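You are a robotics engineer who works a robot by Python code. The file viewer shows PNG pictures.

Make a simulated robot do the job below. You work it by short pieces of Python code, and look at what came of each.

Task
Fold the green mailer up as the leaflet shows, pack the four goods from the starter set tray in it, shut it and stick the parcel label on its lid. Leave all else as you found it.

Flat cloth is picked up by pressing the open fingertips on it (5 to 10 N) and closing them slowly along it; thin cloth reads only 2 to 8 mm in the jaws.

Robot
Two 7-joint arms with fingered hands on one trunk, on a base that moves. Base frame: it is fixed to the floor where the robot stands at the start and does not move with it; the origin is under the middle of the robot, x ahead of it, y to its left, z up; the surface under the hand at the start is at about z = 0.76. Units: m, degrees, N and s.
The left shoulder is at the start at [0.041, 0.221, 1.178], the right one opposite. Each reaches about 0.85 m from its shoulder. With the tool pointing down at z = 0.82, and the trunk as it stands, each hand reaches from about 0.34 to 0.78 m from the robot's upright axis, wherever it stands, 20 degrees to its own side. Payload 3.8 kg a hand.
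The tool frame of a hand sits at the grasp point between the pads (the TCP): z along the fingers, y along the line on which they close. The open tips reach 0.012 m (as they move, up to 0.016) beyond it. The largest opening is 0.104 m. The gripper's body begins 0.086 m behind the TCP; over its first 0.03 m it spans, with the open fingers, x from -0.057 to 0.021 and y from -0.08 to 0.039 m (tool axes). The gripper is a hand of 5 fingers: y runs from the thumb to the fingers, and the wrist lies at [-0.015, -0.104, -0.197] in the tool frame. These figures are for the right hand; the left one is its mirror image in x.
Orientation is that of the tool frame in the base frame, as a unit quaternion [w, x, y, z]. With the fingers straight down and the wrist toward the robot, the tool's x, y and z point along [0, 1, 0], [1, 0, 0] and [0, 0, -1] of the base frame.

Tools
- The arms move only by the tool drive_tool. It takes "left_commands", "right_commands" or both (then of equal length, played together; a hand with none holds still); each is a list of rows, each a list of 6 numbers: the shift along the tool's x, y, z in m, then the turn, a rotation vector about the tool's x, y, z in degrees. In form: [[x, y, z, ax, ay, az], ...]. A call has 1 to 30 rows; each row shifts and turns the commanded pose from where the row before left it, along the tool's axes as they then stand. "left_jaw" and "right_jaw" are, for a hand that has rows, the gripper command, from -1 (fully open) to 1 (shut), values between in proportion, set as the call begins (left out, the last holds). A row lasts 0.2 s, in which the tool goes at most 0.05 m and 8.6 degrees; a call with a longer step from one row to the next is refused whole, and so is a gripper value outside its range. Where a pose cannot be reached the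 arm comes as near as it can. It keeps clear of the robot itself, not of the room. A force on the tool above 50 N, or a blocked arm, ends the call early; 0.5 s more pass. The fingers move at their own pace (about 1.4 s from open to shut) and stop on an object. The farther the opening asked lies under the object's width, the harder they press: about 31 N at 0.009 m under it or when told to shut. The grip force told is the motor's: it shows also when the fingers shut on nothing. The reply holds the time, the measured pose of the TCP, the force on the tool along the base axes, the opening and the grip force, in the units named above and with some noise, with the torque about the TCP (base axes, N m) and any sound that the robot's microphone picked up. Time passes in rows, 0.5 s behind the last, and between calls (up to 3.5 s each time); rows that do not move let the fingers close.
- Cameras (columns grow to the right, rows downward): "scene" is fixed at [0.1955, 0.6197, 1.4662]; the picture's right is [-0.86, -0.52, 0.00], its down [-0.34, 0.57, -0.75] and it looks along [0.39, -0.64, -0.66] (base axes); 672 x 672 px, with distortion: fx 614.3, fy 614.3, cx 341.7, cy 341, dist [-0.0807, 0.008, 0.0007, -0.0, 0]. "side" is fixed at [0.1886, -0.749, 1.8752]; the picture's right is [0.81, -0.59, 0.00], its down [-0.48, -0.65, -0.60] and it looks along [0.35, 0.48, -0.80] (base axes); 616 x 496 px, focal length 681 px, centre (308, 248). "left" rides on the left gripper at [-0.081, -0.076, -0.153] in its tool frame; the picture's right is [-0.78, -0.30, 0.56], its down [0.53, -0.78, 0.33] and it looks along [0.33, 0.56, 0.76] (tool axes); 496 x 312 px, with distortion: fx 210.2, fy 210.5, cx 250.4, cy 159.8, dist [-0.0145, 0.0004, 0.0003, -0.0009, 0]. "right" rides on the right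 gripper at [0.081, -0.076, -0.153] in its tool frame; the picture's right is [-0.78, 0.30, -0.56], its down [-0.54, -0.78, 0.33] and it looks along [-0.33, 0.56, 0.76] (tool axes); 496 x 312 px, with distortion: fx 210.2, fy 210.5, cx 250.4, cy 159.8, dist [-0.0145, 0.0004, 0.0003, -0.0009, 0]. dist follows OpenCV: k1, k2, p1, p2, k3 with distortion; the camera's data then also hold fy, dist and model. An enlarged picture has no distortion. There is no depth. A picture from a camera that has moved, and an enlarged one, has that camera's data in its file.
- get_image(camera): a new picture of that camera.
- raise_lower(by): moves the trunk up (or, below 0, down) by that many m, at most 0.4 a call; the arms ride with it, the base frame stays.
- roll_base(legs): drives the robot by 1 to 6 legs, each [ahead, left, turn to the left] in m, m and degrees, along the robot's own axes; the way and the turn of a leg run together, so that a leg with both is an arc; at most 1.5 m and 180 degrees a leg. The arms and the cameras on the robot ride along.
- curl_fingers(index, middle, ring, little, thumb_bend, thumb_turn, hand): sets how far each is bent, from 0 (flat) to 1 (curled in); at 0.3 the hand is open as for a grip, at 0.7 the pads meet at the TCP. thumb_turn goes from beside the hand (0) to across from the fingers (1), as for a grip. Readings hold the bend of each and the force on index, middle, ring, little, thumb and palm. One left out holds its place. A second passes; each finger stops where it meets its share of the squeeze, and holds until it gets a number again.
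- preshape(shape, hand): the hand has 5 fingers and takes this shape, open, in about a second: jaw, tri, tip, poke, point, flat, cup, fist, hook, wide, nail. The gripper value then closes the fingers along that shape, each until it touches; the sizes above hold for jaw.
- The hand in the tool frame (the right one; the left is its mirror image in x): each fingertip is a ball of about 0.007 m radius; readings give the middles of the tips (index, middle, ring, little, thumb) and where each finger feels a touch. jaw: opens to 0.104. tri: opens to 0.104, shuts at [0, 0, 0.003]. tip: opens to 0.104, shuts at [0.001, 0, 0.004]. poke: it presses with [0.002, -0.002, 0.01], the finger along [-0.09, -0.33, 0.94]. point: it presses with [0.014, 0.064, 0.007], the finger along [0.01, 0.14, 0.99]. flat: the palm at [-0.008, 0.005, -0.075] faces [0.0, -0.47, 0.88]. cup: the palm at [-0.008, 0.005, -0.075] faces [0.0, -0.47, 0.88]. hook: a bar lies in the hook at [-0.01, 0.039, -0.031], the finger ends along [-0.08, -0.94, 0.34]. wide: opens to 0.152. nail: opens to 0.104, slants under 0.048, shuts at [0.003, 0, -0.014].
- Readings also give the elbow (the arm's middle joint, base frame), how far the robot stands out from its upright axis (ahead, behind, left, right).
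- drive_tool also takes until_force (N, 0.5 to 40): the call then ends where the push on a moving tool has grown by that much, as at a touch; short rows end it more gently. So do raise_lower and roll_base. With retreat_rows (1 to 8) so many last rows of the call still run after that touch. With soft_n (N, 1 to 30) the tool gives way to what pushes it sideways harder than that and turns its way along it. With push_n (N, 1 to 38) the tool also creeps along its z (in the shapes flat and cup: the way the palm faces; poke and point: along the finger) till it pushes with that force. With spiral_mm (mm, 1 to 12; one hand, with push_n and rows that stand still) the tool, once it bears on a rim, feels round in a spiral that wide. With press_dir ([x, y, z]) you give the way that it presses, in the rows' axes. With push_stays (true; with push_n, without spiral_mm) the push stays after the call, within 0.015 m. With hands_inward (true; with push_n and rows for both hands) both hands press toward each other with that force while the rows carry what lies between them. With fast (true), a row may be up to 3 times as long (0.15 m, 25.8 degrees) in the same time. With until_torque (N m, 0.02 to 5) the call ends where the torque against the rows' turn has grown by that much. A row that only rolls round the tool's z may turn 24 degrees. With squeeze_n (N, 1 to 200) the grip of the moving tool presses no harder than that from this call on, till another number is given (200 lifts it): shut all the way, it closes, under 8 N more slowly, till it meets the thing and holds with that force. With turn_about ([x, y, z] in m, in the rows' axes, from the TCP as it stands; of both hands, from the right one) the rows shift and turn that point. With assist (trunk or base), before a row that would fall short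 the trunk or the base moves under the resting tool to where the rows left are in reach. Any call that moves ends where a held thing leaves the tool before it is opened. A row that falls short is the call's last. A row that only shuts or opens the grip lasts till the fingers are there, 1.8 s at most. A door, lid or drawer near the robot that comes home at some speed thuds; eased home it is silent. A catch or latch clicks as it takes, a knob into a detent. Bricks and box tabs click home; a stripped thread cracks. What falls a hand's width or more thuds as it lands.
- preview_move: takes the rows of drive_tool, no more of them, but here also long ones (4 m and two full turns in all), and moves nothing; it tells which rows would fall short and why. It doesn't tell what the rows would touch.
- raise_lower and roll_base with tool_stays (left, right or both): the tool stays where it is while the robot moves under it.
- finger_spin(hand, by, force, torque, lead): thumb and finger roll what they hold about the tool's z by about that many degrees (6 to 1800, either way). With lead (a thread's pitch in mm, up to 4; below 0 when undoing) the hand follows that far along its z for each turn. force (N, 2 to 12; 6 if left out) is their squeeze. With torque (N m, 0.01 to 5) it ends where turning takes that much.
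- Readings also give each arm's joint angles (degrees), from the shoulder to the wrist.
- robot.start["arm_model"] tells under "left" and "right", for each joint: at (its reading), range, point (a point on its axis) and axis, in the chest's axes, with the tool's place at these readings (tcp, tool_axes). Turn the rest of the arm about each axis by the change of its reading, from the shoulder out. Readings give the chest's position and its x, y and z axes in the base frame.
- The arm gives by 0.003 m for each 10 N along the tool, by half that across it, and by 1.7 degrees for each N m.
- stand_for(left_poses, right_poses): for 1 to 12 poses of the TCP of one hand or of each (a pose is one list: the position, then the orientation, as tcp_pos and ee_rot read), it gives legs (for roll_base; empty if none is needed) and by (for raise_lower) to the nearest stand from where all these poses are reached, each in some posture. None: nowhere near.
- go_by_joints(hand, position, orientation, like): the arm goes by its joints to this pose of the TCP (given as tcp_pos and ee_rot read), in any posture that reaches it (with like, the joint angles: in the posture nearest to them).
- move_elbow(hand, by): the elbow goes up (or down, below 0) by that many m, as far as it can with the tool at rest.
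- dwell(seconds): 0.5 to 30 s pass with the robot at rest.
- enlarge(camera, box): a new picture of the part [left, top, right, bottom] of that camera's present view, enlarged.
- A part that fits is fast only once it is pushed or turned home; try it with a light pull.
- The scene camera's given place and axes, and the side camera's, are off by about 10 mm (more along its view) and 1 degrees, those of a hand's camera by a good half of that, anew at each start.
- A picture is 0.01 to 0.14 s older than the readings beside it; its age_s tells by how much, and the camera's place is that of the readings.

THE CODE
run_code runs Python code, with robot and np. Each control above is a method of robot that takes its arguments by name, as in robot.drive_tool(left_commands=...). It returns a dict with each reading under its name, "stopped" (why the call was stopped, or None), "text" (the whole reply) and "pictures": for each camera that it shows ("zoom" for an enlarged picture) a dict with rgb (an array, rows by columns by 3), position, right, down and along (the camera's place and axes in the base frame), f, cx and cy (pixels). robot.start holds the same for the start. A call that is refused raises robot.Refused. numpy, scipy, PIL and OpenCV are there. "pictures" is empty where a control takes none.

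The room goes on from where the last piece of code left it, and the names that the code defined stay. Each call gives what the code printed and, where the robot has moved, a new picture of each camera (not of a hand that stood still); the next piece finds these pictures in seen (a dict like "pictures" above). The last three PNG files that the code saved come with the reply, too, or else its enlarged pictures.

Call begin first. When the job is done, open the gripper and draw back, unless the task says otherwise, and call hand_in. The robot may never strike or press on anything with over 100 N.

Request:
begin()

```text
The code runs in /workdir/runs/start0.
clock: 0.0
left_tcp_pos: [0.4413, 0.1446, 0.9893]
left_ee_rot: [0.0, 0.707, 0.707, 0.0]
left_force: [0.1, -0.2, 1.2]
left_wrist_torque: [0.01, 0.0, 0.02]
left_width: 0.1038
left_gripper_force: 0.0
left_shape: jaw
left_bend: [0.3, 0.3, 0.3, 0.3, 0.3, 0.97]
left_finger forces: [0.1, 0.0, 0.1, 0.0, 0.0, 0.1]
left_fingertips: [[-0.0066, 0.0584, 0.0033], [0.0112, 0.0593, 0.0042], [0.0285, 0.06, 0.0], [0.0428, 0.0575, -0.0191], [0.0003, -0.0592, 0.0015]]
left_joint angles: [29.3, 13.7, -17.2, 132.9, 9.4, -115.2, 24.2]
left_elbow: [0.1805, 0.2825, 0.9262]
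right_tcp_pos: [0.4338, -0.2254, 1.0618]
right_ee_rot: [-0.001, 0.707, 0.707, 0.0]
right_force: [0.3, 1.0, 0.6]
right_wrist_torque: [-0.03, 0.01, 0.0]
right_width: 0.1035
right_gripper_force: 0.0
right_shape: jaw
right_bend: [0.3, 0.3, 0.3, 0.3, 0.3, 0.97]
right_finger forces: [0.0, 0.0, 0.1, 0.0, 0.1, 0.1]
right_fingertips: [[0.0062, 0.059, 0.0028], [-0.0114, 0.0595, 0.0044], [-0.0278, 0.059, -0.0003], [-0.0432, 0.0571, -0.0181], [-0.0007, -0.0594, 0.0021]]
right_joint angles: [48.2, 57.7, -20.8, 133.7, 56.9, -102.2, 47.5]
right_elbow: [0.1727, -0.461, 1.0733]
trunk travel left (down, up): [-0.254, 0.202]
robot x, y, heading: [0.0007, 0.0043, -0.1]
stands out: [0.519, 0.316, 0.341, 0.541]
chest position: [0.0023, 0.0007, 1.1827]
chest axes: [[0.9941, 0.0, -0.1085], [0.0, 1.0, 0.0], [0.1085, 0.0, 0.9941]]
at 0 s; pictures: scene, right, left, side
```

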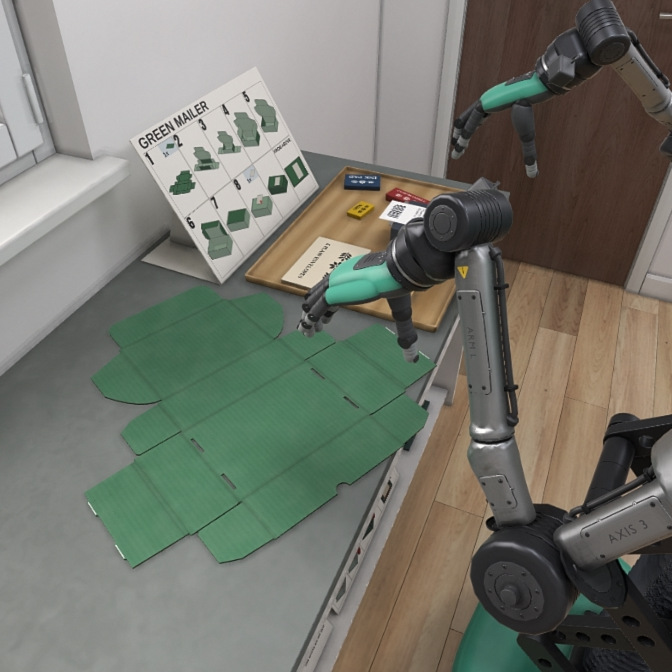

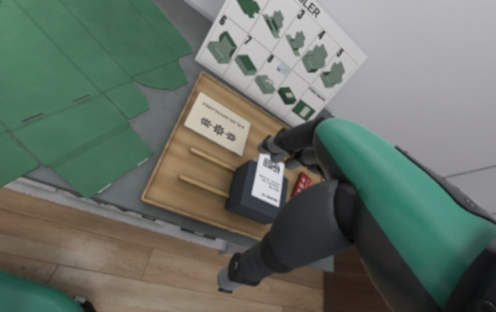

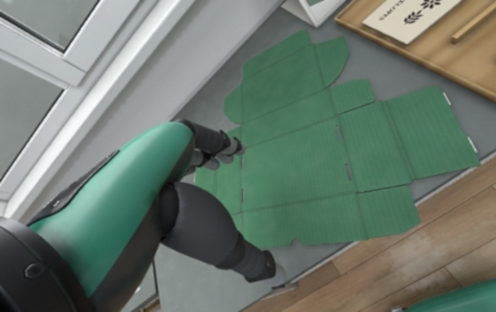

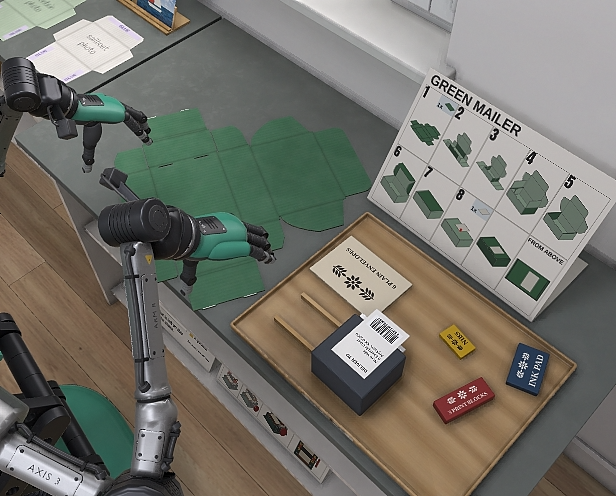

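```python
from PIL import Image
print(robot.start.keys())
def save(img,name):
    Image.fromarray(np.asarray(img).astype(np.uint8)).save(name)
r=robot.enlarge(camera="side",box=[380,65,500,185]); save(r['pictures']['zoom']['rgb'],'a.png')
r=robot.enlarge(camera="side",box=[470,130,620,280]); save(r['pictures']['zoom']['rgb'],'b.png')
r=robot.enlarge(camera="side",box=[365,60,620,325]); save(r['pictures']['zoom']['rgb'],'c.png')
print(r['pictures']['zoom']['rgb'].shape, r['text'])
```

```text
dict_keys(['stopped', 'text', 'clock', 'left_tcp_pos', 'left_ee_rot', 'left_force', 'left_wrist_torque', 'left_width', 'left_gripper_force', 'left_shape', 'left_bend', 'left_finger forces', 'left_fingertips', 'left_joint angles', 'left_elbow', 'right_tcp_pos', 'right_ee_rot', 'right_force', 'right_wrist_torque', 'right_width', 'right_gripper_force', 'right_shape', 'right_bend', 'right_finger forces', 'right_fingertips', 'right_joint angles', 'right_elbow', 'trunk travel left (down, up)', 'robot x, y, heading', 'stands out', 'chest position', 'chest axes', 'pictures', 'arm_model'])
Traceback (most recent call last):
  File "code1", line 7, in <module>
    r=robot.enlarge(camera="side",box=[470,130,620,280]); save(r['pictures']['zoom']['rgb'],'b.png')
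Refused: 620 is not a number from 0 to 616
at 0 s; pictures: a.png
```

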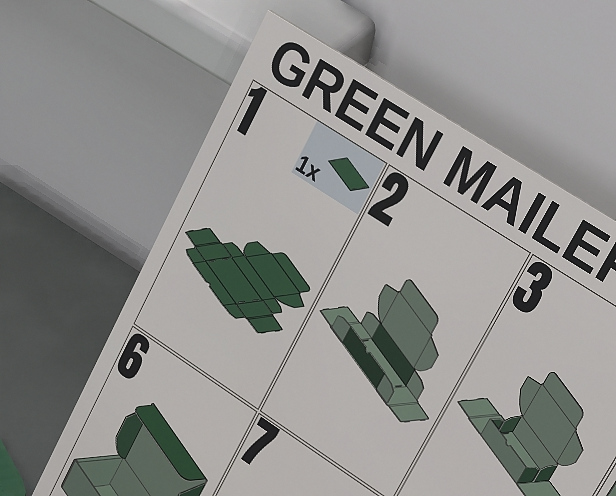

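```python
def zoom(cam,box,name=None):
    r=robot.enlarge(camera=cam,box=box); p=r['pictures']['zoom']
    if name: save(p['rgb'],name)
    return p
p=zoom("side",[430,120,516,200],'a.png');print(p['rgb'].shape)
zoom("side",[500,160,600,250],'b.png')
zoom("side",[372,150,482,260],'c.png')
```

```text
(496, 616, 3)
at 0 s; pictures: a.png, b.png, c.png
```

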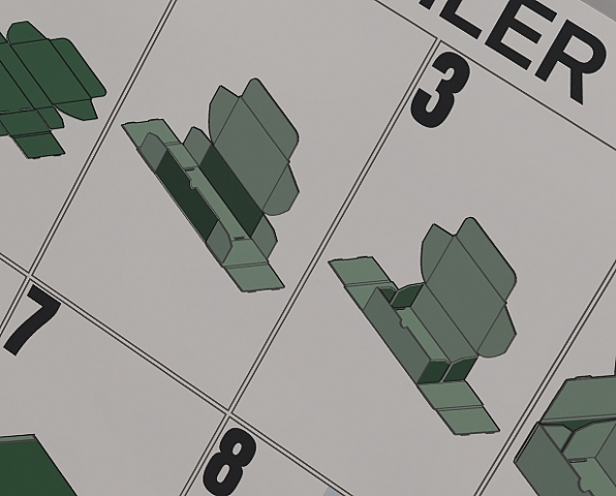

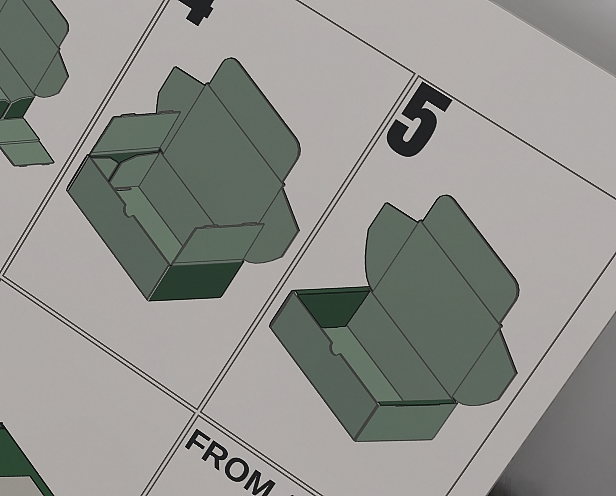

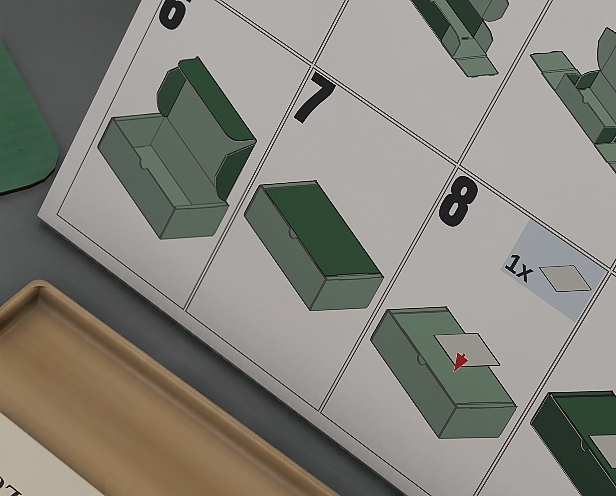

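```python
zoom("side",[465,210,575,310],'a.png')
zoom("scene",[160,90,290,220],'b.png')
zoom("scene",[190,145,320,275],'c.png')
```

```text
at 0 s; pictures: a.png, b.png, c.png
```

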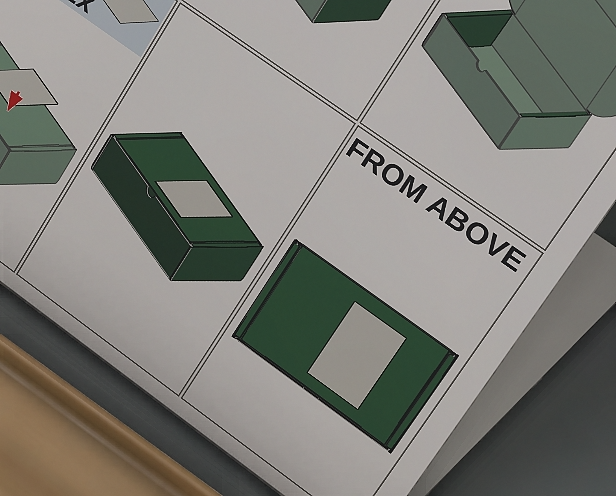

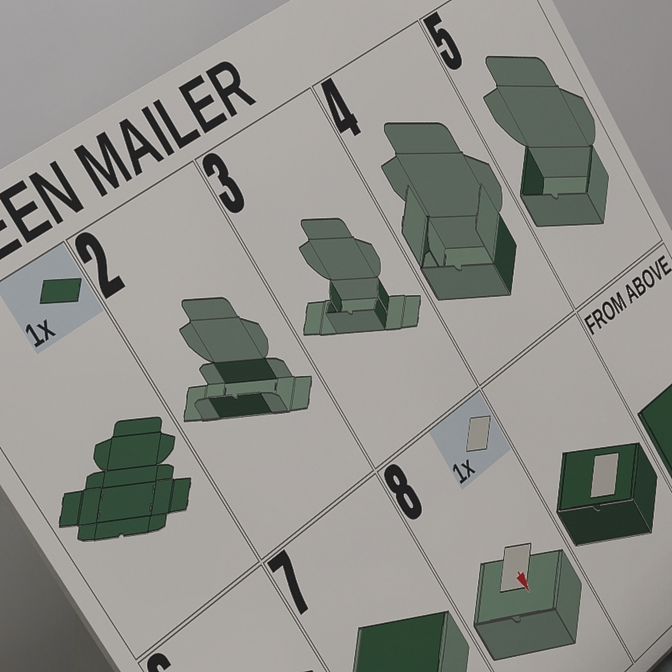

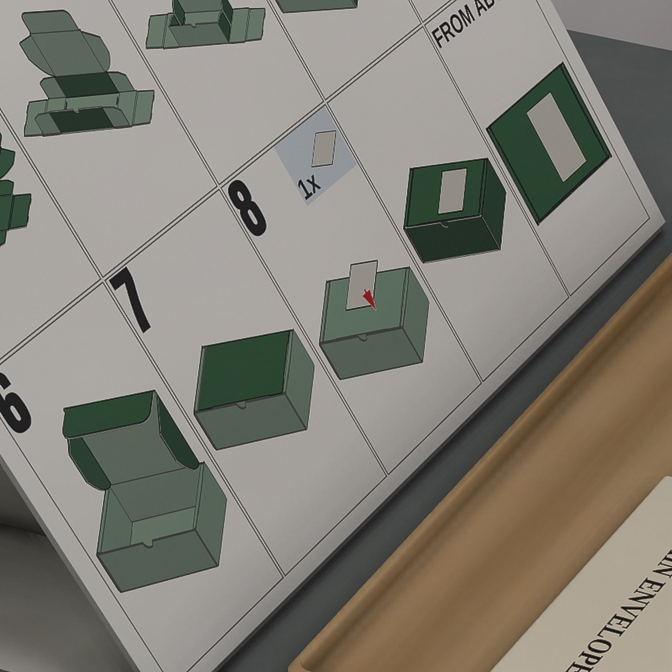

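```python
zoom("side",[230,210,580,496],'a.png')
zoom("side",[290,280,430,420],'b.png')
zoom("scene",[70,250,450,600],'c.png')
for k,p in robot.start['pictures'].items():
    print(k,{kk:(vv if kk!='rgb' else vv.shape) for kk,vv in p.items()})
print(robot.start['arm_model'])
```

```text
scene {'position': array([0.1955, 0.6197, 1.4662]), 'right': array([-0.8568, -0.5156,  0.    ]), 'down': array([-0.3424,  0.5691, -0.7476]), 'along': array([ 0.3854, -0.6405, -0.6642]), 'f': 614.3, 'cx': 341.7, 'cy': 341.0, 'fy': 614.3, 'dist': array([-0.0807,  0.008 ,  0.0007, -0.    ,  0.    ]), 'model': 'radial', 'age_s': 0.044, 'rgb': (672, 672, 3)}
right {'position': array([ 0.3586, -0.1457,  1.2143]), 'right': array([ 0.2966, -0.7762,  0.5564]), 'down': array([-0.7771, -0.5348, -0.3318]), 'along': array([ 0.5551, -0.334 , -0.7618]), 'f': 210.2, 'cx': 250.4, 'cy': 159.8, 'fy': 210.5, 'dist': array([-0.0145,  0.0004,  0.0003, -0.0009,  0.    ]), 'model': 'radial', 'age_s': 0.03, 'rgb': (312, 496, 3)}
left {'position': array([0.3646, 0.064 , 1.1435]), 'right': array([-0.2969, -0.776 , -0.5564]), 'down': array([-0.7761,  0.5356, -0.333 ]), 'along': array([ 0.5564,  0.333 , -0.7613]), 'f': 210.2, 'cx': 250.4, 'cy': 159.8, 'fy': 210.5, 'dist': array([-0.0145,  0.0004,  0.0003, -0.0009,  0.    ]), 'model': 'radial', 'age_s': 0.021, 'rgb': (312, 496, 3)}
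side {'position': array([ 0.1886, -0.749 ,  1.8752]), 'right': array([ 0.805 , -0.5933,  0.    ]), 'down': array([-0.4759, -0.6458, -0.5971]), 'along': array([ 0.3542,  0.4807, -0.8022]), 'f': 681.4, 'cx': 308.0, 'cy': 248.0, 'age_s': 0.029, 'rgb': (496, 616, 3)}
{'left': {'at': [29.33, 13.68, -17.2, 132.95, 9.43, -115.17, 24.24], 'range': [[-66.0, 170.0], [-23.0, 147.0], [-147.0, 147.0], [2.0, 144.0], [-164.0, 164.0], [-115.0, 115.0], [-172.0, 172.0]], 'point': [[0.0397, 0.1521, 0.0002], [0.0397, 0.2212, 0.0002], [0.0814, 0.2419, -0.074], [0.2044, 0.2817, -0.2351], [0.2647, 0.2421, -0.1534], [0.3339, 0.1592, 0.0418], [0.3716, 0.1592, 0.0017]], 'axis': [[0.0, -1.0, 0.0], [0.8717, 0.0, 0.49], [-0.4761, -0.2365, 0.847], [-0.1471, -0.9282, -0.3418], [-0.3103, 0.3714, -0.8751], [-0.299, -0.9119, -0.2811], [-0.6848, 0.0, 0.7287]], 'slides': [False, False, False, False, False, False, False], 'tcp': [0.4591, 0.1442, -0.143], 'tool_axes': [[-0.0001, 1.0, -0.0001], [0.9941, 0.0001, 0.1083], [0.1083, 0.0, -0.9941]]}, 'right': {'at': [48.22, 57.73, -20.75, 133.67, 56.87, -102.16, 47.48], 'range': [[-66.0, 170.0], [-23.0, 147.0], [-147.0, 147.0], [2.0, 144.0], [-164.0, 164.0], [-115.0, 115.0], [-172.0, 172.0]], 'point': [[0.0397, -0.152, 0.0002], [0.0397, -0.221, 0.0002], [0.0746, -0.2951, -0.0309], [0.1811, -0.4624, -0.0889], [0.2423, -0.4009, -0.0228], [0.3175, -0.2402, 0.1123], [0.3551, -0.2402, 0.0722]], 'axis': [[0.0, -1.0, 0.0], [-0.6662, 0.0, -0.7458], [0.3982, -0.8455, -0.3557], [-0.3536, -0.4993, 0.791], [0.3372, 0.7207, 0.6057], [0.5374, -0.6756, 0.5048], [0.6846, 0.0, -0.7289]], 'slides': [False, False, False, False, False, False, False], 'tcp': [0.4426, -0.2252, -0.0725], 'tool_axes': [[-0.0002, 1.0, -0.0002], [0.9941, 0.0002, 0.1081], [0.1081, -0.0002, -0.9941]]}}
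at 0 s; pictures: a.png, b.png, c.png
```

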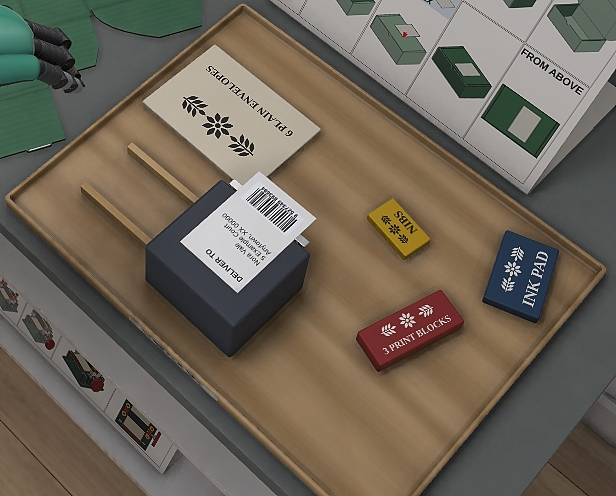

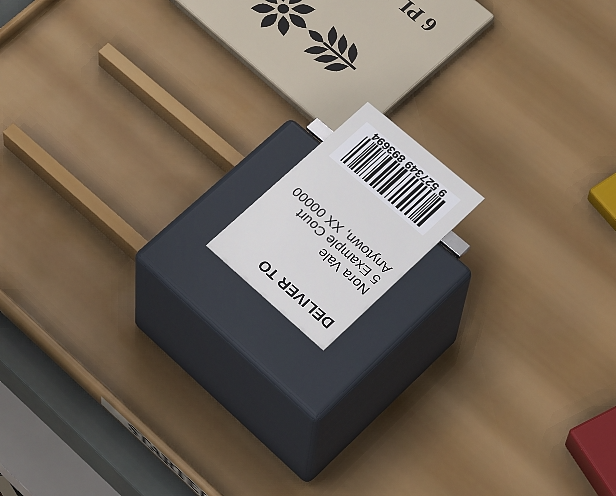

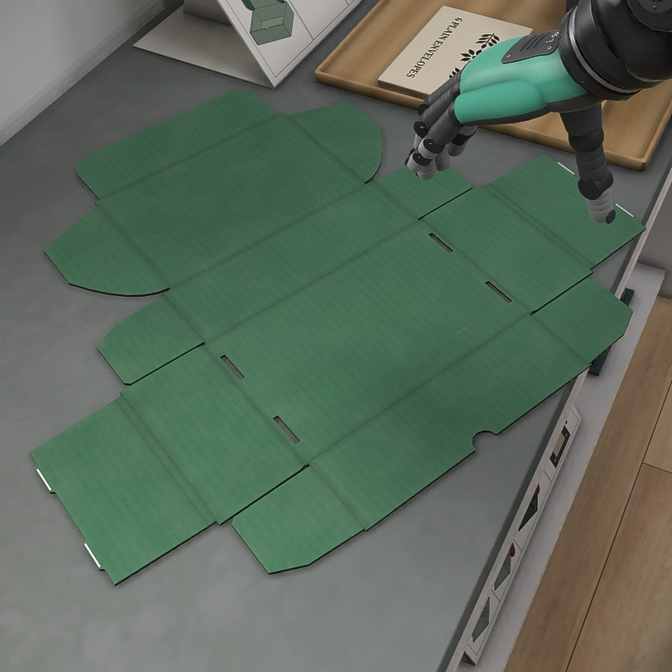

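```python
import cv2, json
from scipy.spatial.transform import Rotation as Rot
from PIL import ImageDraw
np.set_printoptions(precision=4,suppress=True,linewidth=160)
def Rcam(p): return np.array([p['right'],p['down'],p['along']],float)
def Kof(p): return np.array([[p['f'],0,p['cx']],[0,p.get('fy',p['f']),p['cy']],[0,0,1.]])
def dof(p): return np.array(p['dist'],float) if 'dist' in p and p['dist'] is not None else np.zeros(5)
def proj(p,X):
    X=np.atleast_2d(np.asarray(X,float)); c=(X-p['position'])@Rcam(p).T
    x=c[:,0]/c[:,2]; y=c[:,1]/c[:,2]; k1,k2,p1,p2,k3=dof(p); r2=x*x+y*y
    rad=1+k1*r2+k2*r2**2+k3*r2**3
    xd=x*rad+2*p1*x*y+p2*(r2+2*x*x); yd=y*rad+p1*(r2+2*y*y)+2*p2*x*y
    K=Kof(p); uv=np.stack([K[0,0]*xd+K[0,2],K[1,1]*yd+K[1,2]],1)
    uv[c[:,2]<=0.01]=-1e4
    return uv
def ray(p,uv):
    uv=np.atleast_2d(np.asarray(uv,float))
    n=cv2.undistortPoints(uv.reshape(-1,1,2),Kof(p),dof(p)).reshape(-1,2)
    d=np.c_[n,np.ones(len(n))]@Rcam(p); return d/np.linalg.norm(d,axis=1,keepdims=True)
def onz(p,uv,z):
    d=ray(p,uv); t=(z-p['position'][2])/d[:,2]; return p['position']+d*t[:,None]
def tri(obs):
    A=np.zeros((3,3));b=np.zeros(3)
    for p,uv in obs:
        d=ray(p,uv)[0]; M=np.eye(3)-np.outer(d,d); A+=M; b+=M@p['position']
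    X=np.linalg.solve(A,b)
    return X,[float(np.linalg.norm(np.cross(X-p['position'],ray(p,uv)[0]))) for p,uv in obs]
def ortho(p,xr,yr,z,res=0.001,grid=0.05):
    xs=np.arange(xr[1],xr[0],-res); ys=np.arange(yr[1],yr[0],-res)
    Xg,Yg=np.meshgrid(xs,ys,indexing='ij')
    uv=proj(p,np.c_[Xg.ravel(),Yg.ravel(),np.full(Xg.size,z)]).reshape(*Xg.shape,2).astype(np.float32)
    im=cv2.remap(np.ascontiguousarray(p['rgb']).astype(np.uint8),uv[...,0],uv[...,1],cv2.INTER_CUBIC)
    if grid:
        im=im.copy()
        for x in np.arange(np.ceil(xr[0]/grid)*grid,xr[1],grid):
            r=int(round((xr[1]-x)/res))
            for y in np.arange(np.ceil(yr[0]/grid)*grid,yr[1],grid):
                c=int(round((yr[1]-y)/res)); cv2.drawMarker(im,(c,r),(255,255,0),cv2.MARKER_CROSS,6,1)
            cv2.putText(im,'%.2f'%x,(2,r),0,0.38,(255,255,0),1)
        for y in np.arange(np.ceil(yr[0]/grid)*grid,yr[1],grid):
            c=int(round((yr[1]-y)/res)); cv2.putText(im,'%.2f'%y,(c-14,12),0,0.38,(255,255,0),1)
    return im
P0=robot.start['pictures']
save(ortho(P0['scene'],(0.3,1.0),(-0.4,0.6),0.76),'a.png')
save(ortho(P0['side'],(0.3,1.0),(-0.75,0.6),0.76,0.0012),'b.png')
save(ortho(P0['left'],(0.3,1.0),(-0.4,0.6),0.76),'c.png')
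```

```text
at 0 s; pictures: a.png, b.png, c.png
```

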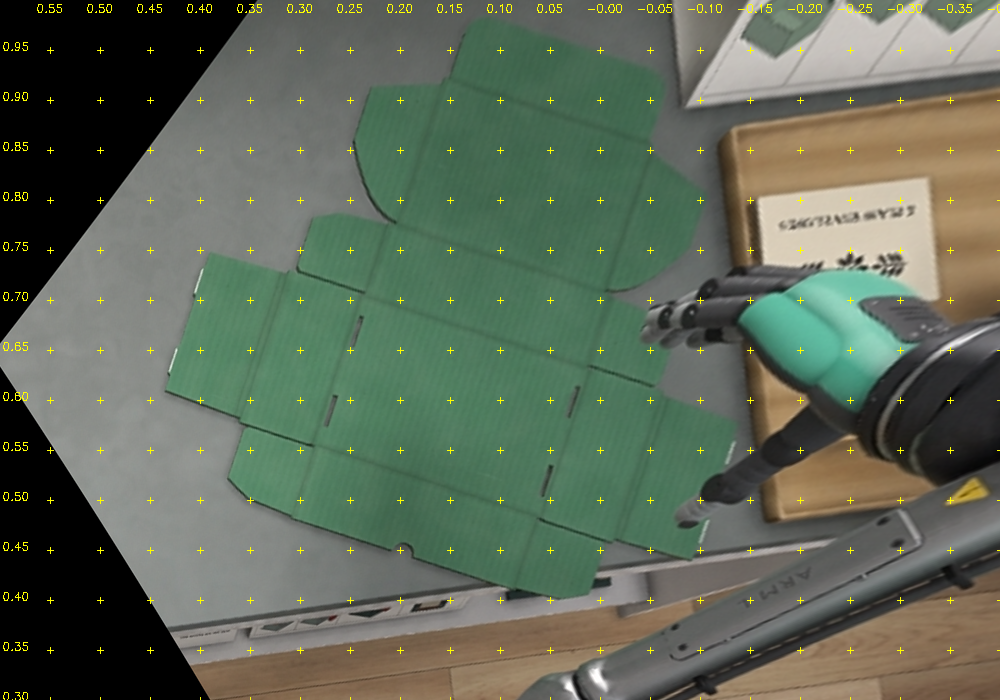

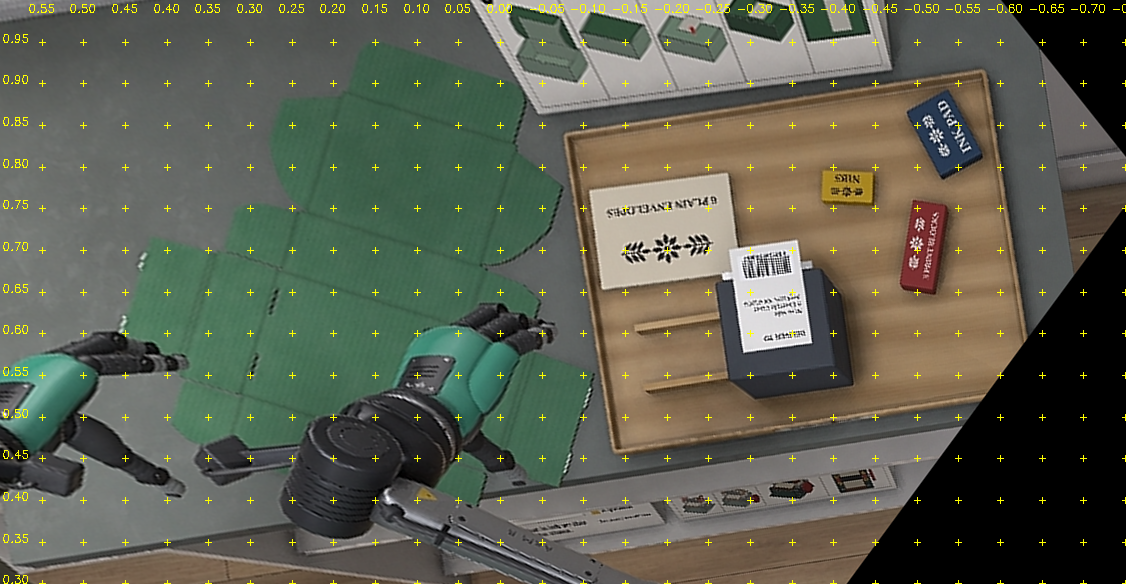

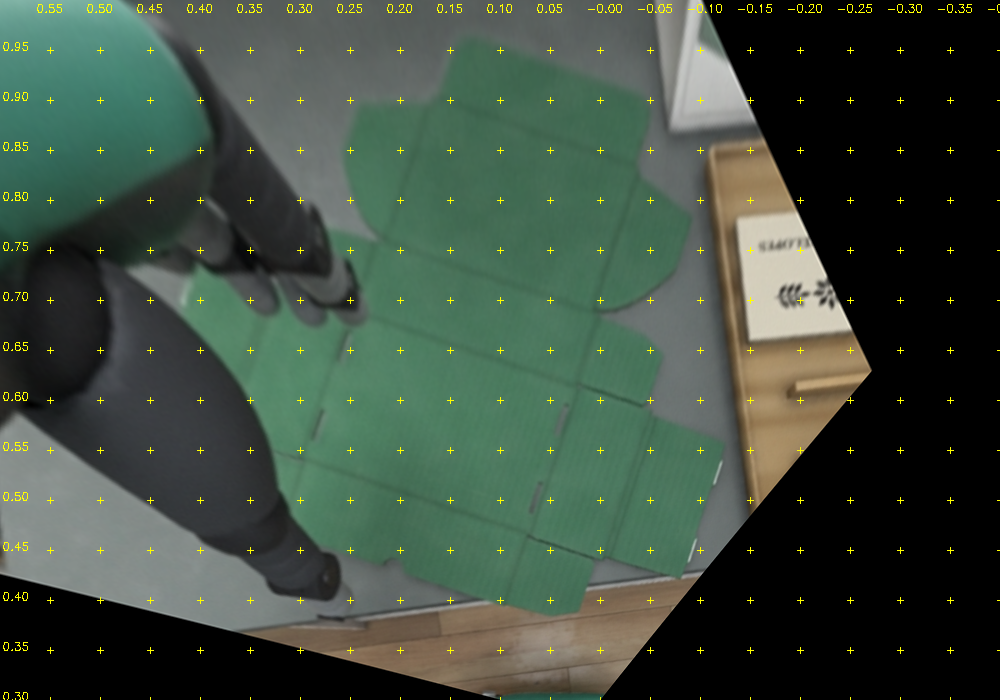

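```python
zoom("scene",[70,470,190,590],'a.png')
zoom("scene",[80,330,200,450],'b.png')
zoom("scene",[180,460,300,580],'c.png')
```

```text
at 0 s; pictures: a.png, b.png, c.png
```

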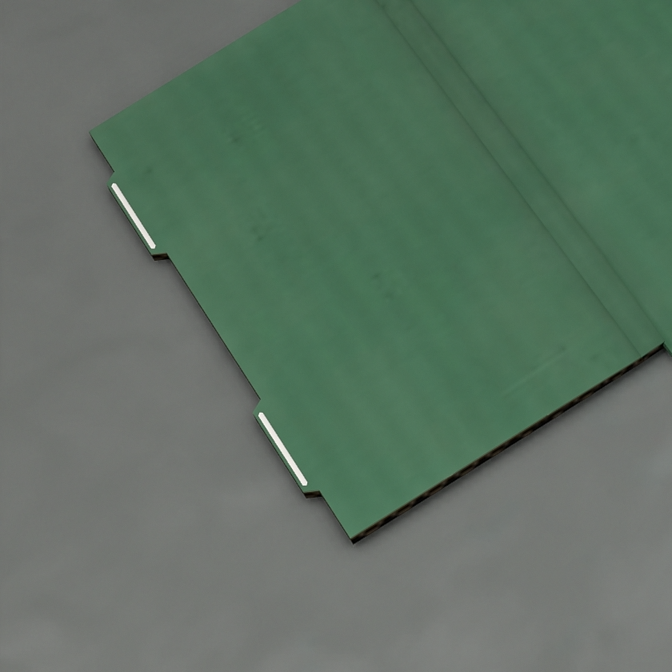

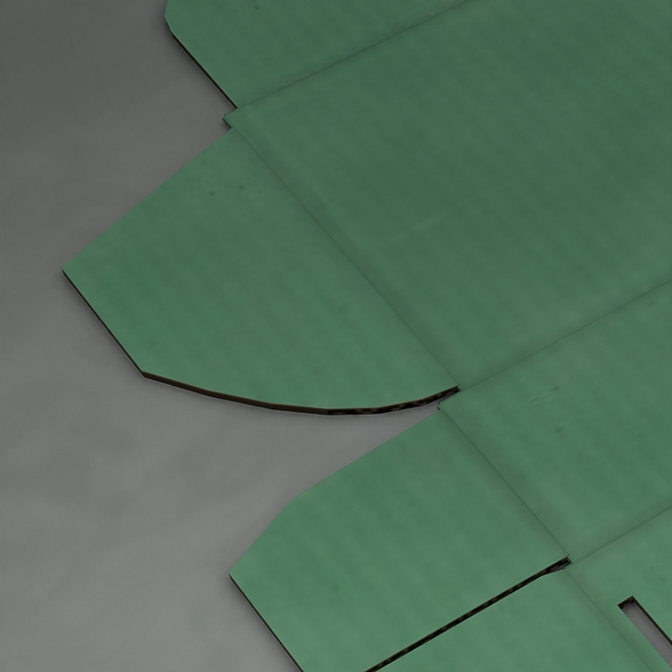

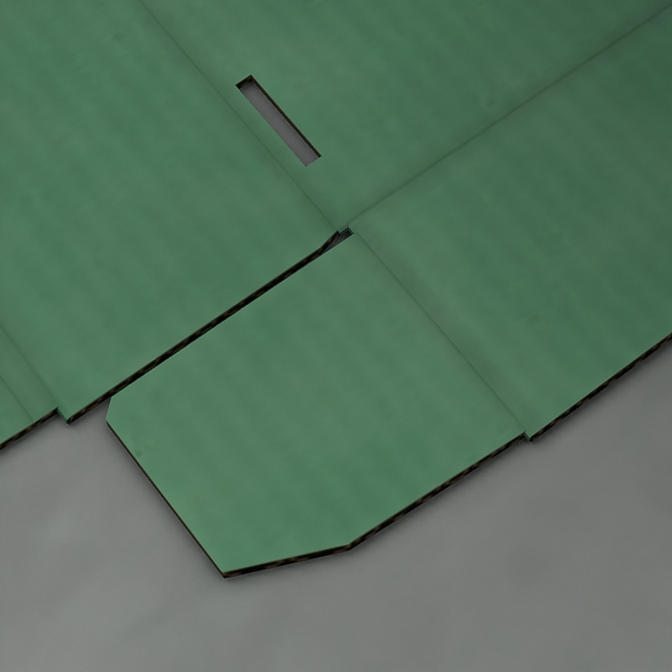

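```python
def q2R(q): return Rot.from_quat([q[1],q[2],q[3],q[0]]).as_matrix()
def R2q(R):
    q=Rot.from_matrix(R).as_quat(); return [float(q[3]),float(q[0]),float(q[1]),float(q[2])]
def Rz(a): return Rot.from_euler('z',a,degrees=True).as_matrix()
def Ry(a): return Rot.from_euler('y',a,degrees=True).as_matrix()
def Rx(a): return Rot.from_euler('x',a,degrees=True).as_matrix()
def Rax(ax,a):
    ax=np.asarray(ax,float); return Rot.from_rotvec(ax/np.linalg.norm(ax)*np.radians(a)).as_matrix()
RD=np.array([[0,1,0],[1,0,0],[0,0,-1.]]).T
S={'last':robot.start}
CMD={}
def meas(h,r=None):
    r=r or S['last']; return np.array(r[h+'_tcp_pos'],float),q2R(r[h+'_ee_rot'])
def sync(h=None):
    for hh in ([h] if h else ['left','right']): CMD[hh]=meas(hh)
sync()
LOG=[]
def upd(r):
    S['last']=r; LOG.append({k:v for k,v in r.items() if k!='pictures'}); return r
def brief(r=None,hs=('left','right')):
    r=r or S['last']
    for h in hs:
        p,R=meas(h,r); e=p-CMD[h][0]; ea=np.degrees(Rot.from_matrix(R@CMD[h][1].T).magnitude())
        print(h[0].upper(),'p',p,'err',np.round(e*1000,1),'%.1fdeg'%ea,'F',r[h+'_force'],'w',r[h+'_width'],'ff',r[h+'_finger forces'])
    ex=[l for l in r['text'].split('\n') if not any(l.startswith(s) for s in ('left_','right_','clock','trunk travel','robot x','stands out','chest '))]
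    ex=[l for l in ex if l.strip()]
    if ex or r['stopped']: print('  >>',r['stopped'],'|',' / '.join(ex))
def interp(start,wps,step=0.03,ang=6.0):
    out=[];p0,R0=start
    for p1,R1 in wps:
        p1=np.asarray(p1,float); rv=Rot.from_matrix(R0.T@R1).as_rotvec()
        n=max(1,int(np.ceil(max(np.linalg.norm(p1-p0)/step,np.degrees(np.linalg.norm(rv))/ang)-1e-6)))
        for i in range(1,n+1): out.append((p0+(p1-p0)*i/n,R0@Rot.from_rotvec(rv*i/n).as_matrix()))
        p0,R0=p1,R1
    return out
def torows(start,poses):
    rows=[];p0,R0=start
    for p1,R1 in poses:
        rows.append([float(v) for v in np.r_[R0.T@(p1-p0),np.degrees(Rot.from_matrix(R0.T@R1).as_rotvec())]]); p0,R0=p1,R1
    return rows
def drive(L=None,R=None,step=0.03,ang=6.0,lj=None,rj=None,quiet=False,raw=False,**kw):
    # L,R: lists of (pos,Rmat)
    P={}
    for h,w in (('left',L),('right',R)):
        if w is not None:
            if isinstance(w,tuple): w=[w]
            P[h]=[(np.asarray(a,float),b) for a,b in w] if raw else interp(CMD[h],w,step,ang)
    n=max(len(v) for v in P.values())
    for h in P: P[h]=P[h]+[P[h][-1]]*(n-len(P[h]))
    for i in range(0,n,30):
        a=dict(kw)
        for h in P:
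            a[h+'_commands']=torows(CMD[h],P[h][i:i+30])
        if lj is not None: a['left_jaw']=lj
        if rj is not None: a['right_jaw']=rj
        r=upd(robot.drive_tool(**a))
        for h in P: CMD[h]=P[h][i:i+30][-1]
        if r['stopped'] or any(k in kw for k in ('push_n','soft_n','retreat_rows')):
            for h in P: sync(h)
            if r['stopped']: break
    if not quiet: brief(r,tuple(P))
    return r
def mv(h,p=None,R=None,d=None,j=None,**kw):
    p0,R0=CMD[h]
    p=p0 if p is None else np.asarray(p,float)
    if d is not None: p=p+np.asarray(d,float)
    R=R0 if R is None else R
    if h=='left': return drive(L=(p,R),lj=j,**kw)
    return drive(R=(p,R),rj=j,**kw)
def prev(h,wps):
    if isinstance(wps,tuple): wps=[wps]
    r=robot.preview_move(**{h+'_commands':torows(CMD[h],[(np.asarray(a,float),b) for a,b in wps])})
    return r['text']
print(prev('left',([0.5,0.1,1.0],RD)))
r=mv('right',[0.45,-0.12,1.0],Rz(50)@RD)
print(r['text'])
```

```text
every row is in reach
left fingertips at the last pose, as now bent (base frame): [[0.559, 0.094, 0.998], [0.56, 0.111, 0.997], [0.561, 0.128, 1.001], [0.558, 0.143, 1.02], [0.442, 0.1, 0.999]]
R p [ 0.4503 -0.1199  0.9995] err [ 0.3  0.1 -0.5] 0.4deg F [0.0, 0.5, 0.5] w 0.1035 ff [0.0, 0.1, 0.0, 0.0, 0.0, 0.0]
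  >> None | right joints allow a turn about the tool's z of: [180.0, -180.0]
clock: 2.3
left_tcp_pos: [0.4415, 0.1447, 0.989]
left_ee_rot: [0.0, 0.707, 0.707, 0.0]
left_force: [-0.3, 0.1, -0.5]
left_wrist_torque: [0.02, 0.02, -0.03]
left_width: 0.1038
left_gripper_force: 0.1
left_shape: jaw
left_bend: [0.3, 0.3, 0.3, 0.3, 0.3, 0.97]
left_finger forces: [0.0, 0.0, 0.1, 0.0, 0.0, 0.1]
left_fingertips: [[-0.0066, 0.0584, 0.0033], [0.0112, 0.0593, 0.0042], [0.0285, 0.06, 0.0], [0.0428, 0.0575, -0.0191], [0.0003, -0.0592, 0.0015]]
left_joint angles: [29.3, 13.7, -17.2, 132.9, 9.4, -115.1, 24.2]
left_elbow: [0.1805, 0.2825, 0.9262]
right_tcp_pos: [0.4503, -0.1199, 0.9995]
right_ee_rot: [0.0, 0.341, 0.94, -0.003]
right_force: [0.0, 0.5, 0.5]
right_wrist_torque: [-0.02, -0.03, 0.03]
right_width: 0.1035
right_gripper_force: 0.0
right_shape: jaw
right_bend: [0.3, 0.3, 0.3, 0.3, 0.3, 0.97]
right_finger forces: [0.0, 0.1, 0.0, 0.0, 0.0, 0.0]
right_fingertips: [[0.0062, 0.059, 0.0028], [-0.0114, 0.0595, 0.0044], [-0.0278, 0.059, -0.0003], [-0.0432, 0.0571, -0.0181], [-0.0007, -0.0594, 0.0021]]
right_joint angles: [48.0, 45.9, -31.3, 121.7, 68.2, -84.7, 2.7]
right_elbow: [0.1988, -0.4225, 1.0358]
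right joints allow a turn about the tool's z of: [180.0, -180.0]
trunk travel left (down, up): [-0.254, 0.202]
robot x, y, heading: [0.0007, 0.0043, -0.1]
stands out: [0.531, 0.316, 0.342, 0.499]
chest position: [0.0024, 0.0008, 1.1827]
chest axes: [[0.9941, 0.0, -0.1085], [0.0, 1.0, 0.0], [0.1085, 0.0, 0.9941]]
at 2 s; pictures: scene, right, side
```

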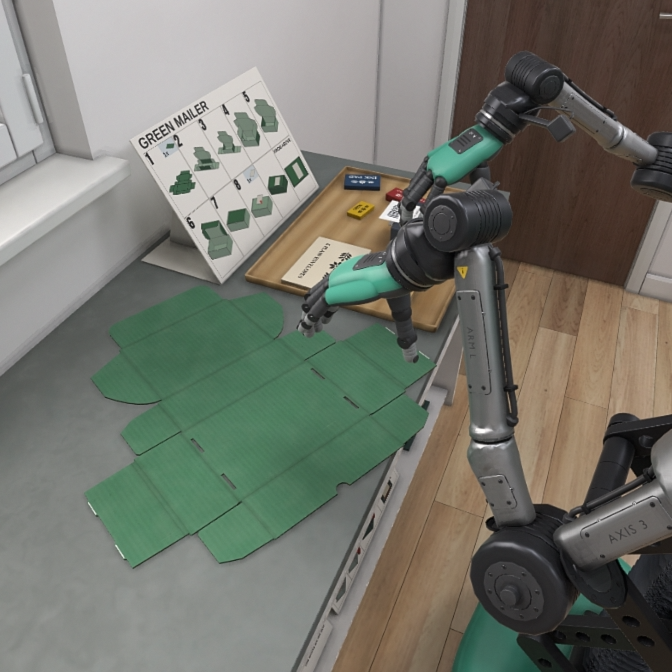

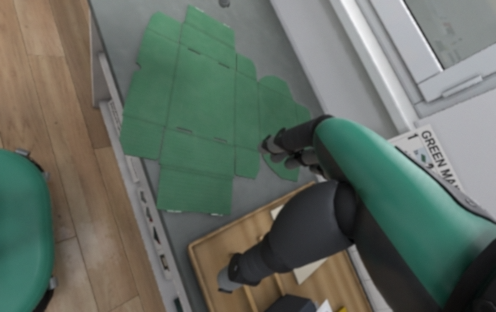

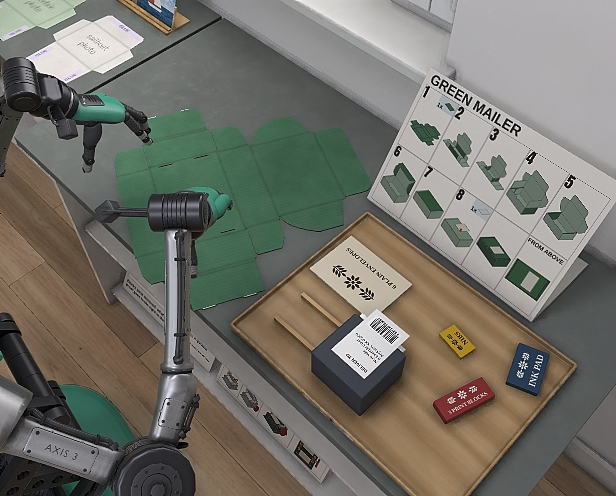

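```python
def pic(cam): return robot.get_image(camera=cam)['pictures'][cam]
CAL=[]
def grabcal(h):
    p=pic(h); pos,R=meas(h)
    box=[0,0,330,312] if h=='right' else [166,0,496,312]
    z=zoom(h,box)
    CAL.append(dict(h=h,p=p,z=z,pos=pos,R=R)); return z
z=grabcal('right'); print({k:v for k,v in z.items() if k!='rgb'},z['rgb'].shape); save(z['rgb'],'a.png')
z=grabcal('left')
zoom('side',[100,260,330,490],'b.png')
zoom('right',[80,30,230,312],'c.png')
```

```text
{'position': array([ 0.3397, -0.1248,  1.1517]), 'right': array([ 0.7856, -0.2665,  0.5583]), 'down': array([-0.0872, -0.9411, -0.3266]), 'along': array([ 0.6125,  0.208 , -0.7626]), 'f': 204.7, 'cx': 256.7, 'cy': 159.7, 'age_s': 0.036} (312, 496, 3)
at 2 s; pictures: a.png, b.png, c.png
```

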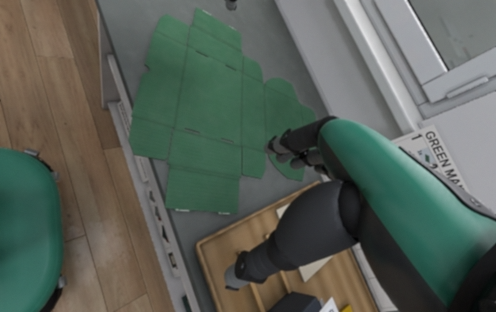

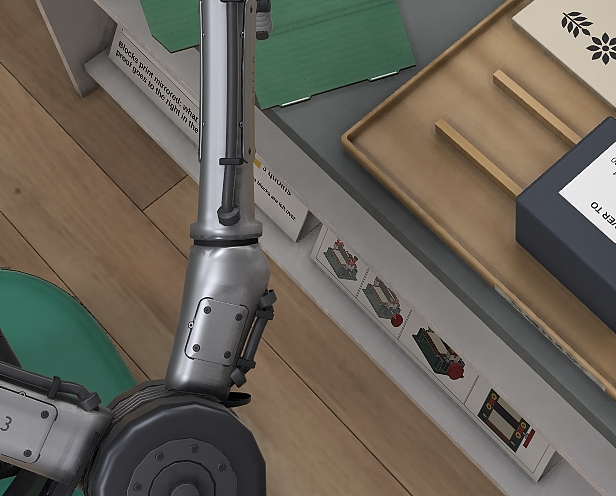

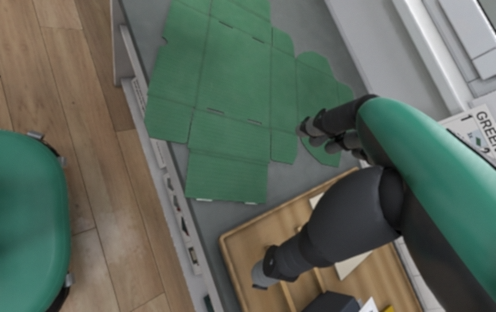

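```python
SZ={'scene':(672,672),'side':(616,496),'left':(496,312),'right':(496,312)}
def tiles(cam,box,nx,ny):
    l,t,r_,b=box; out=[]
    for i in range(nx):
        for j in range(ny):
            w=(r_-l)/nx;h=(b-t)/ny
            bx=[max(0,l+i*w-4),max(0,t+j*h-4),min(SZ[cam][0],l+(i+1)*w+4),min(SZ[cam][1],t+(j+1)*h+4)]
            out.append(zoom(cam,[int(v) for v in bx]))
    return out
def ortho_multi(ps,xr,yr,z,res=0.001,grid=0.05,T=None):
    xs=np.arange(xr[1],xr[0],-res); ys=np.arange(yr[1],yr[0],-res)
    Xg,Yg=np.meshgrid(xs,ys,indexing='ij')
    X=np.c_[Xg.ravel(),Yg.ravel(),np.full(Xg.size,z)]
    if T is not None: X=T(X)
    im=np.zeros((*Xg.shape,3),np.uint8); best=np.zeros(Xg.shape)
    for p in ps:
        uv=proj(p,X).reshape(*Xg.shape,2).astype(np.float32); H,W=p['rgb'].shape[:2]
        m=np.minimum(np.minimum(uv[...,0],W-1-uv[...,0]),np.minimum(uv[...,1],H-1-uv[...,1]))
        o=cv2.remap(np.ascontiguousarray(p['rgb']).astype(np.uint8),uv[...,0],uv[...,1],cv2.INTER_CUBIC)
        k=m>best; im[k]=o[k]; best[k]=m[k]
    if grid:
        for x in np.arange(np.ceil(xr[0]/grid)*grid,xr[1],grid):
            r=int(round((xr[1]-x)/res))
            for y in np.arange(np.ceil(yr[0]/grid)*grid,yr[1],grid):
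                c=int(round((yr[1]-y)/res)); cv2.drawMarker(im,(c,r),(255,255,0),cv2.MARKER_CROSS,6,1)
            cv2.putText(im,'%.2f'%x,(2,r),0,0.38,(255,255,0),1)
        for y in np.arange(np.ceil(yr[0]/grid)*grid,yr[1],grid):
            c=int(round((yr[1]-y)/res)); cv2.putText(im,'%.2f'%y,(c-14,12),0,0.38,(255,255,0),1)
    return im
CAL=[]
def grabcal(h):
    upd(robot.dwell(seconds=0.5))
    box=[0,0,372,312] if h=='right' else [124,0,496,312]
    zs=tiles(h,box,2,3); pos,R=meas(h)
    CAL.append(dict(h=h,zs=zs,pos=pos,R=R))
grabcal('left')
mv('left',[0.45,0.42,1.05],Rz(-50)@RD); grabcal('left')
grabcal('right')
mv('right',[0.55,-0.02,1.0],Rz(90)@RD); grabcal('right')
mv('right',[0.5,0.05,0.95],Rz(20)@RD); grabcal('right')
mv('right',[0.42,-0.25,1.0],Rz(20)@RD)
save(ortho_multi(CAL[1]['zs'],(0.3,1.0),(-0.4,0.6),0.76),'a.png')
save(ortho_multi(CAL[3]['zs'],(0.3,1.0),(-0.4,0.6),0.76),'b.png')
save(ortho_multi(CAL[4]['zs'],(0.3,1.0),(-0.4,0.6),0.76),'c.png')
```

```text
L p [0.4507 0.4189 1.0507] err [ 0.7 -1.1  0.7] 0.3deg F [-0.2, 0.3, 0.1] w 0.1038 ff [0.0, 0.0, 0.0, 0.1, 0.0, 0.1]
  >> None | left joints allow a turn about the tool's z of: [50.0, -110.0]
R p [ 0.5508 -0.0204  0.9999] err [ 0.8 -0.4 -0.1] 0.3deg F [-0.5, -0.2, 0.3] w 0.1036 ff [0.0, 0.0, 0.0, 0.1, 0.1, 0.0]
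  >> None | right joints allow a turn about the tool's z of: [200.0, -50.0]
R p [0.4989 0.0509 0.9474] err [-1.1  0.9 -2.6] 0.2deg F [-0.2, -0.4, -0.5] w 0.1036 ff [0.0, 0.1, 0.0, 0.1, 0.0, 0.0]
  >> None | right joints allow a turn about the tool's z of: [130.0, -140.0]
R p [ 0.4199 -0.2487  1.0009] err [-0.1  1.3  0.9] 0.3deg F [-0.4, 0.0, -0.5] w 0.1036 ff [0.0, 0.0, 0.0, 0.0, 0.0, 0.0]
  >> None | right joints allow a turn about the tool's z of: [130.0, -200.0]
at 15 s; pictures: scene, right, left, side, a.png, b.png, c.png
```

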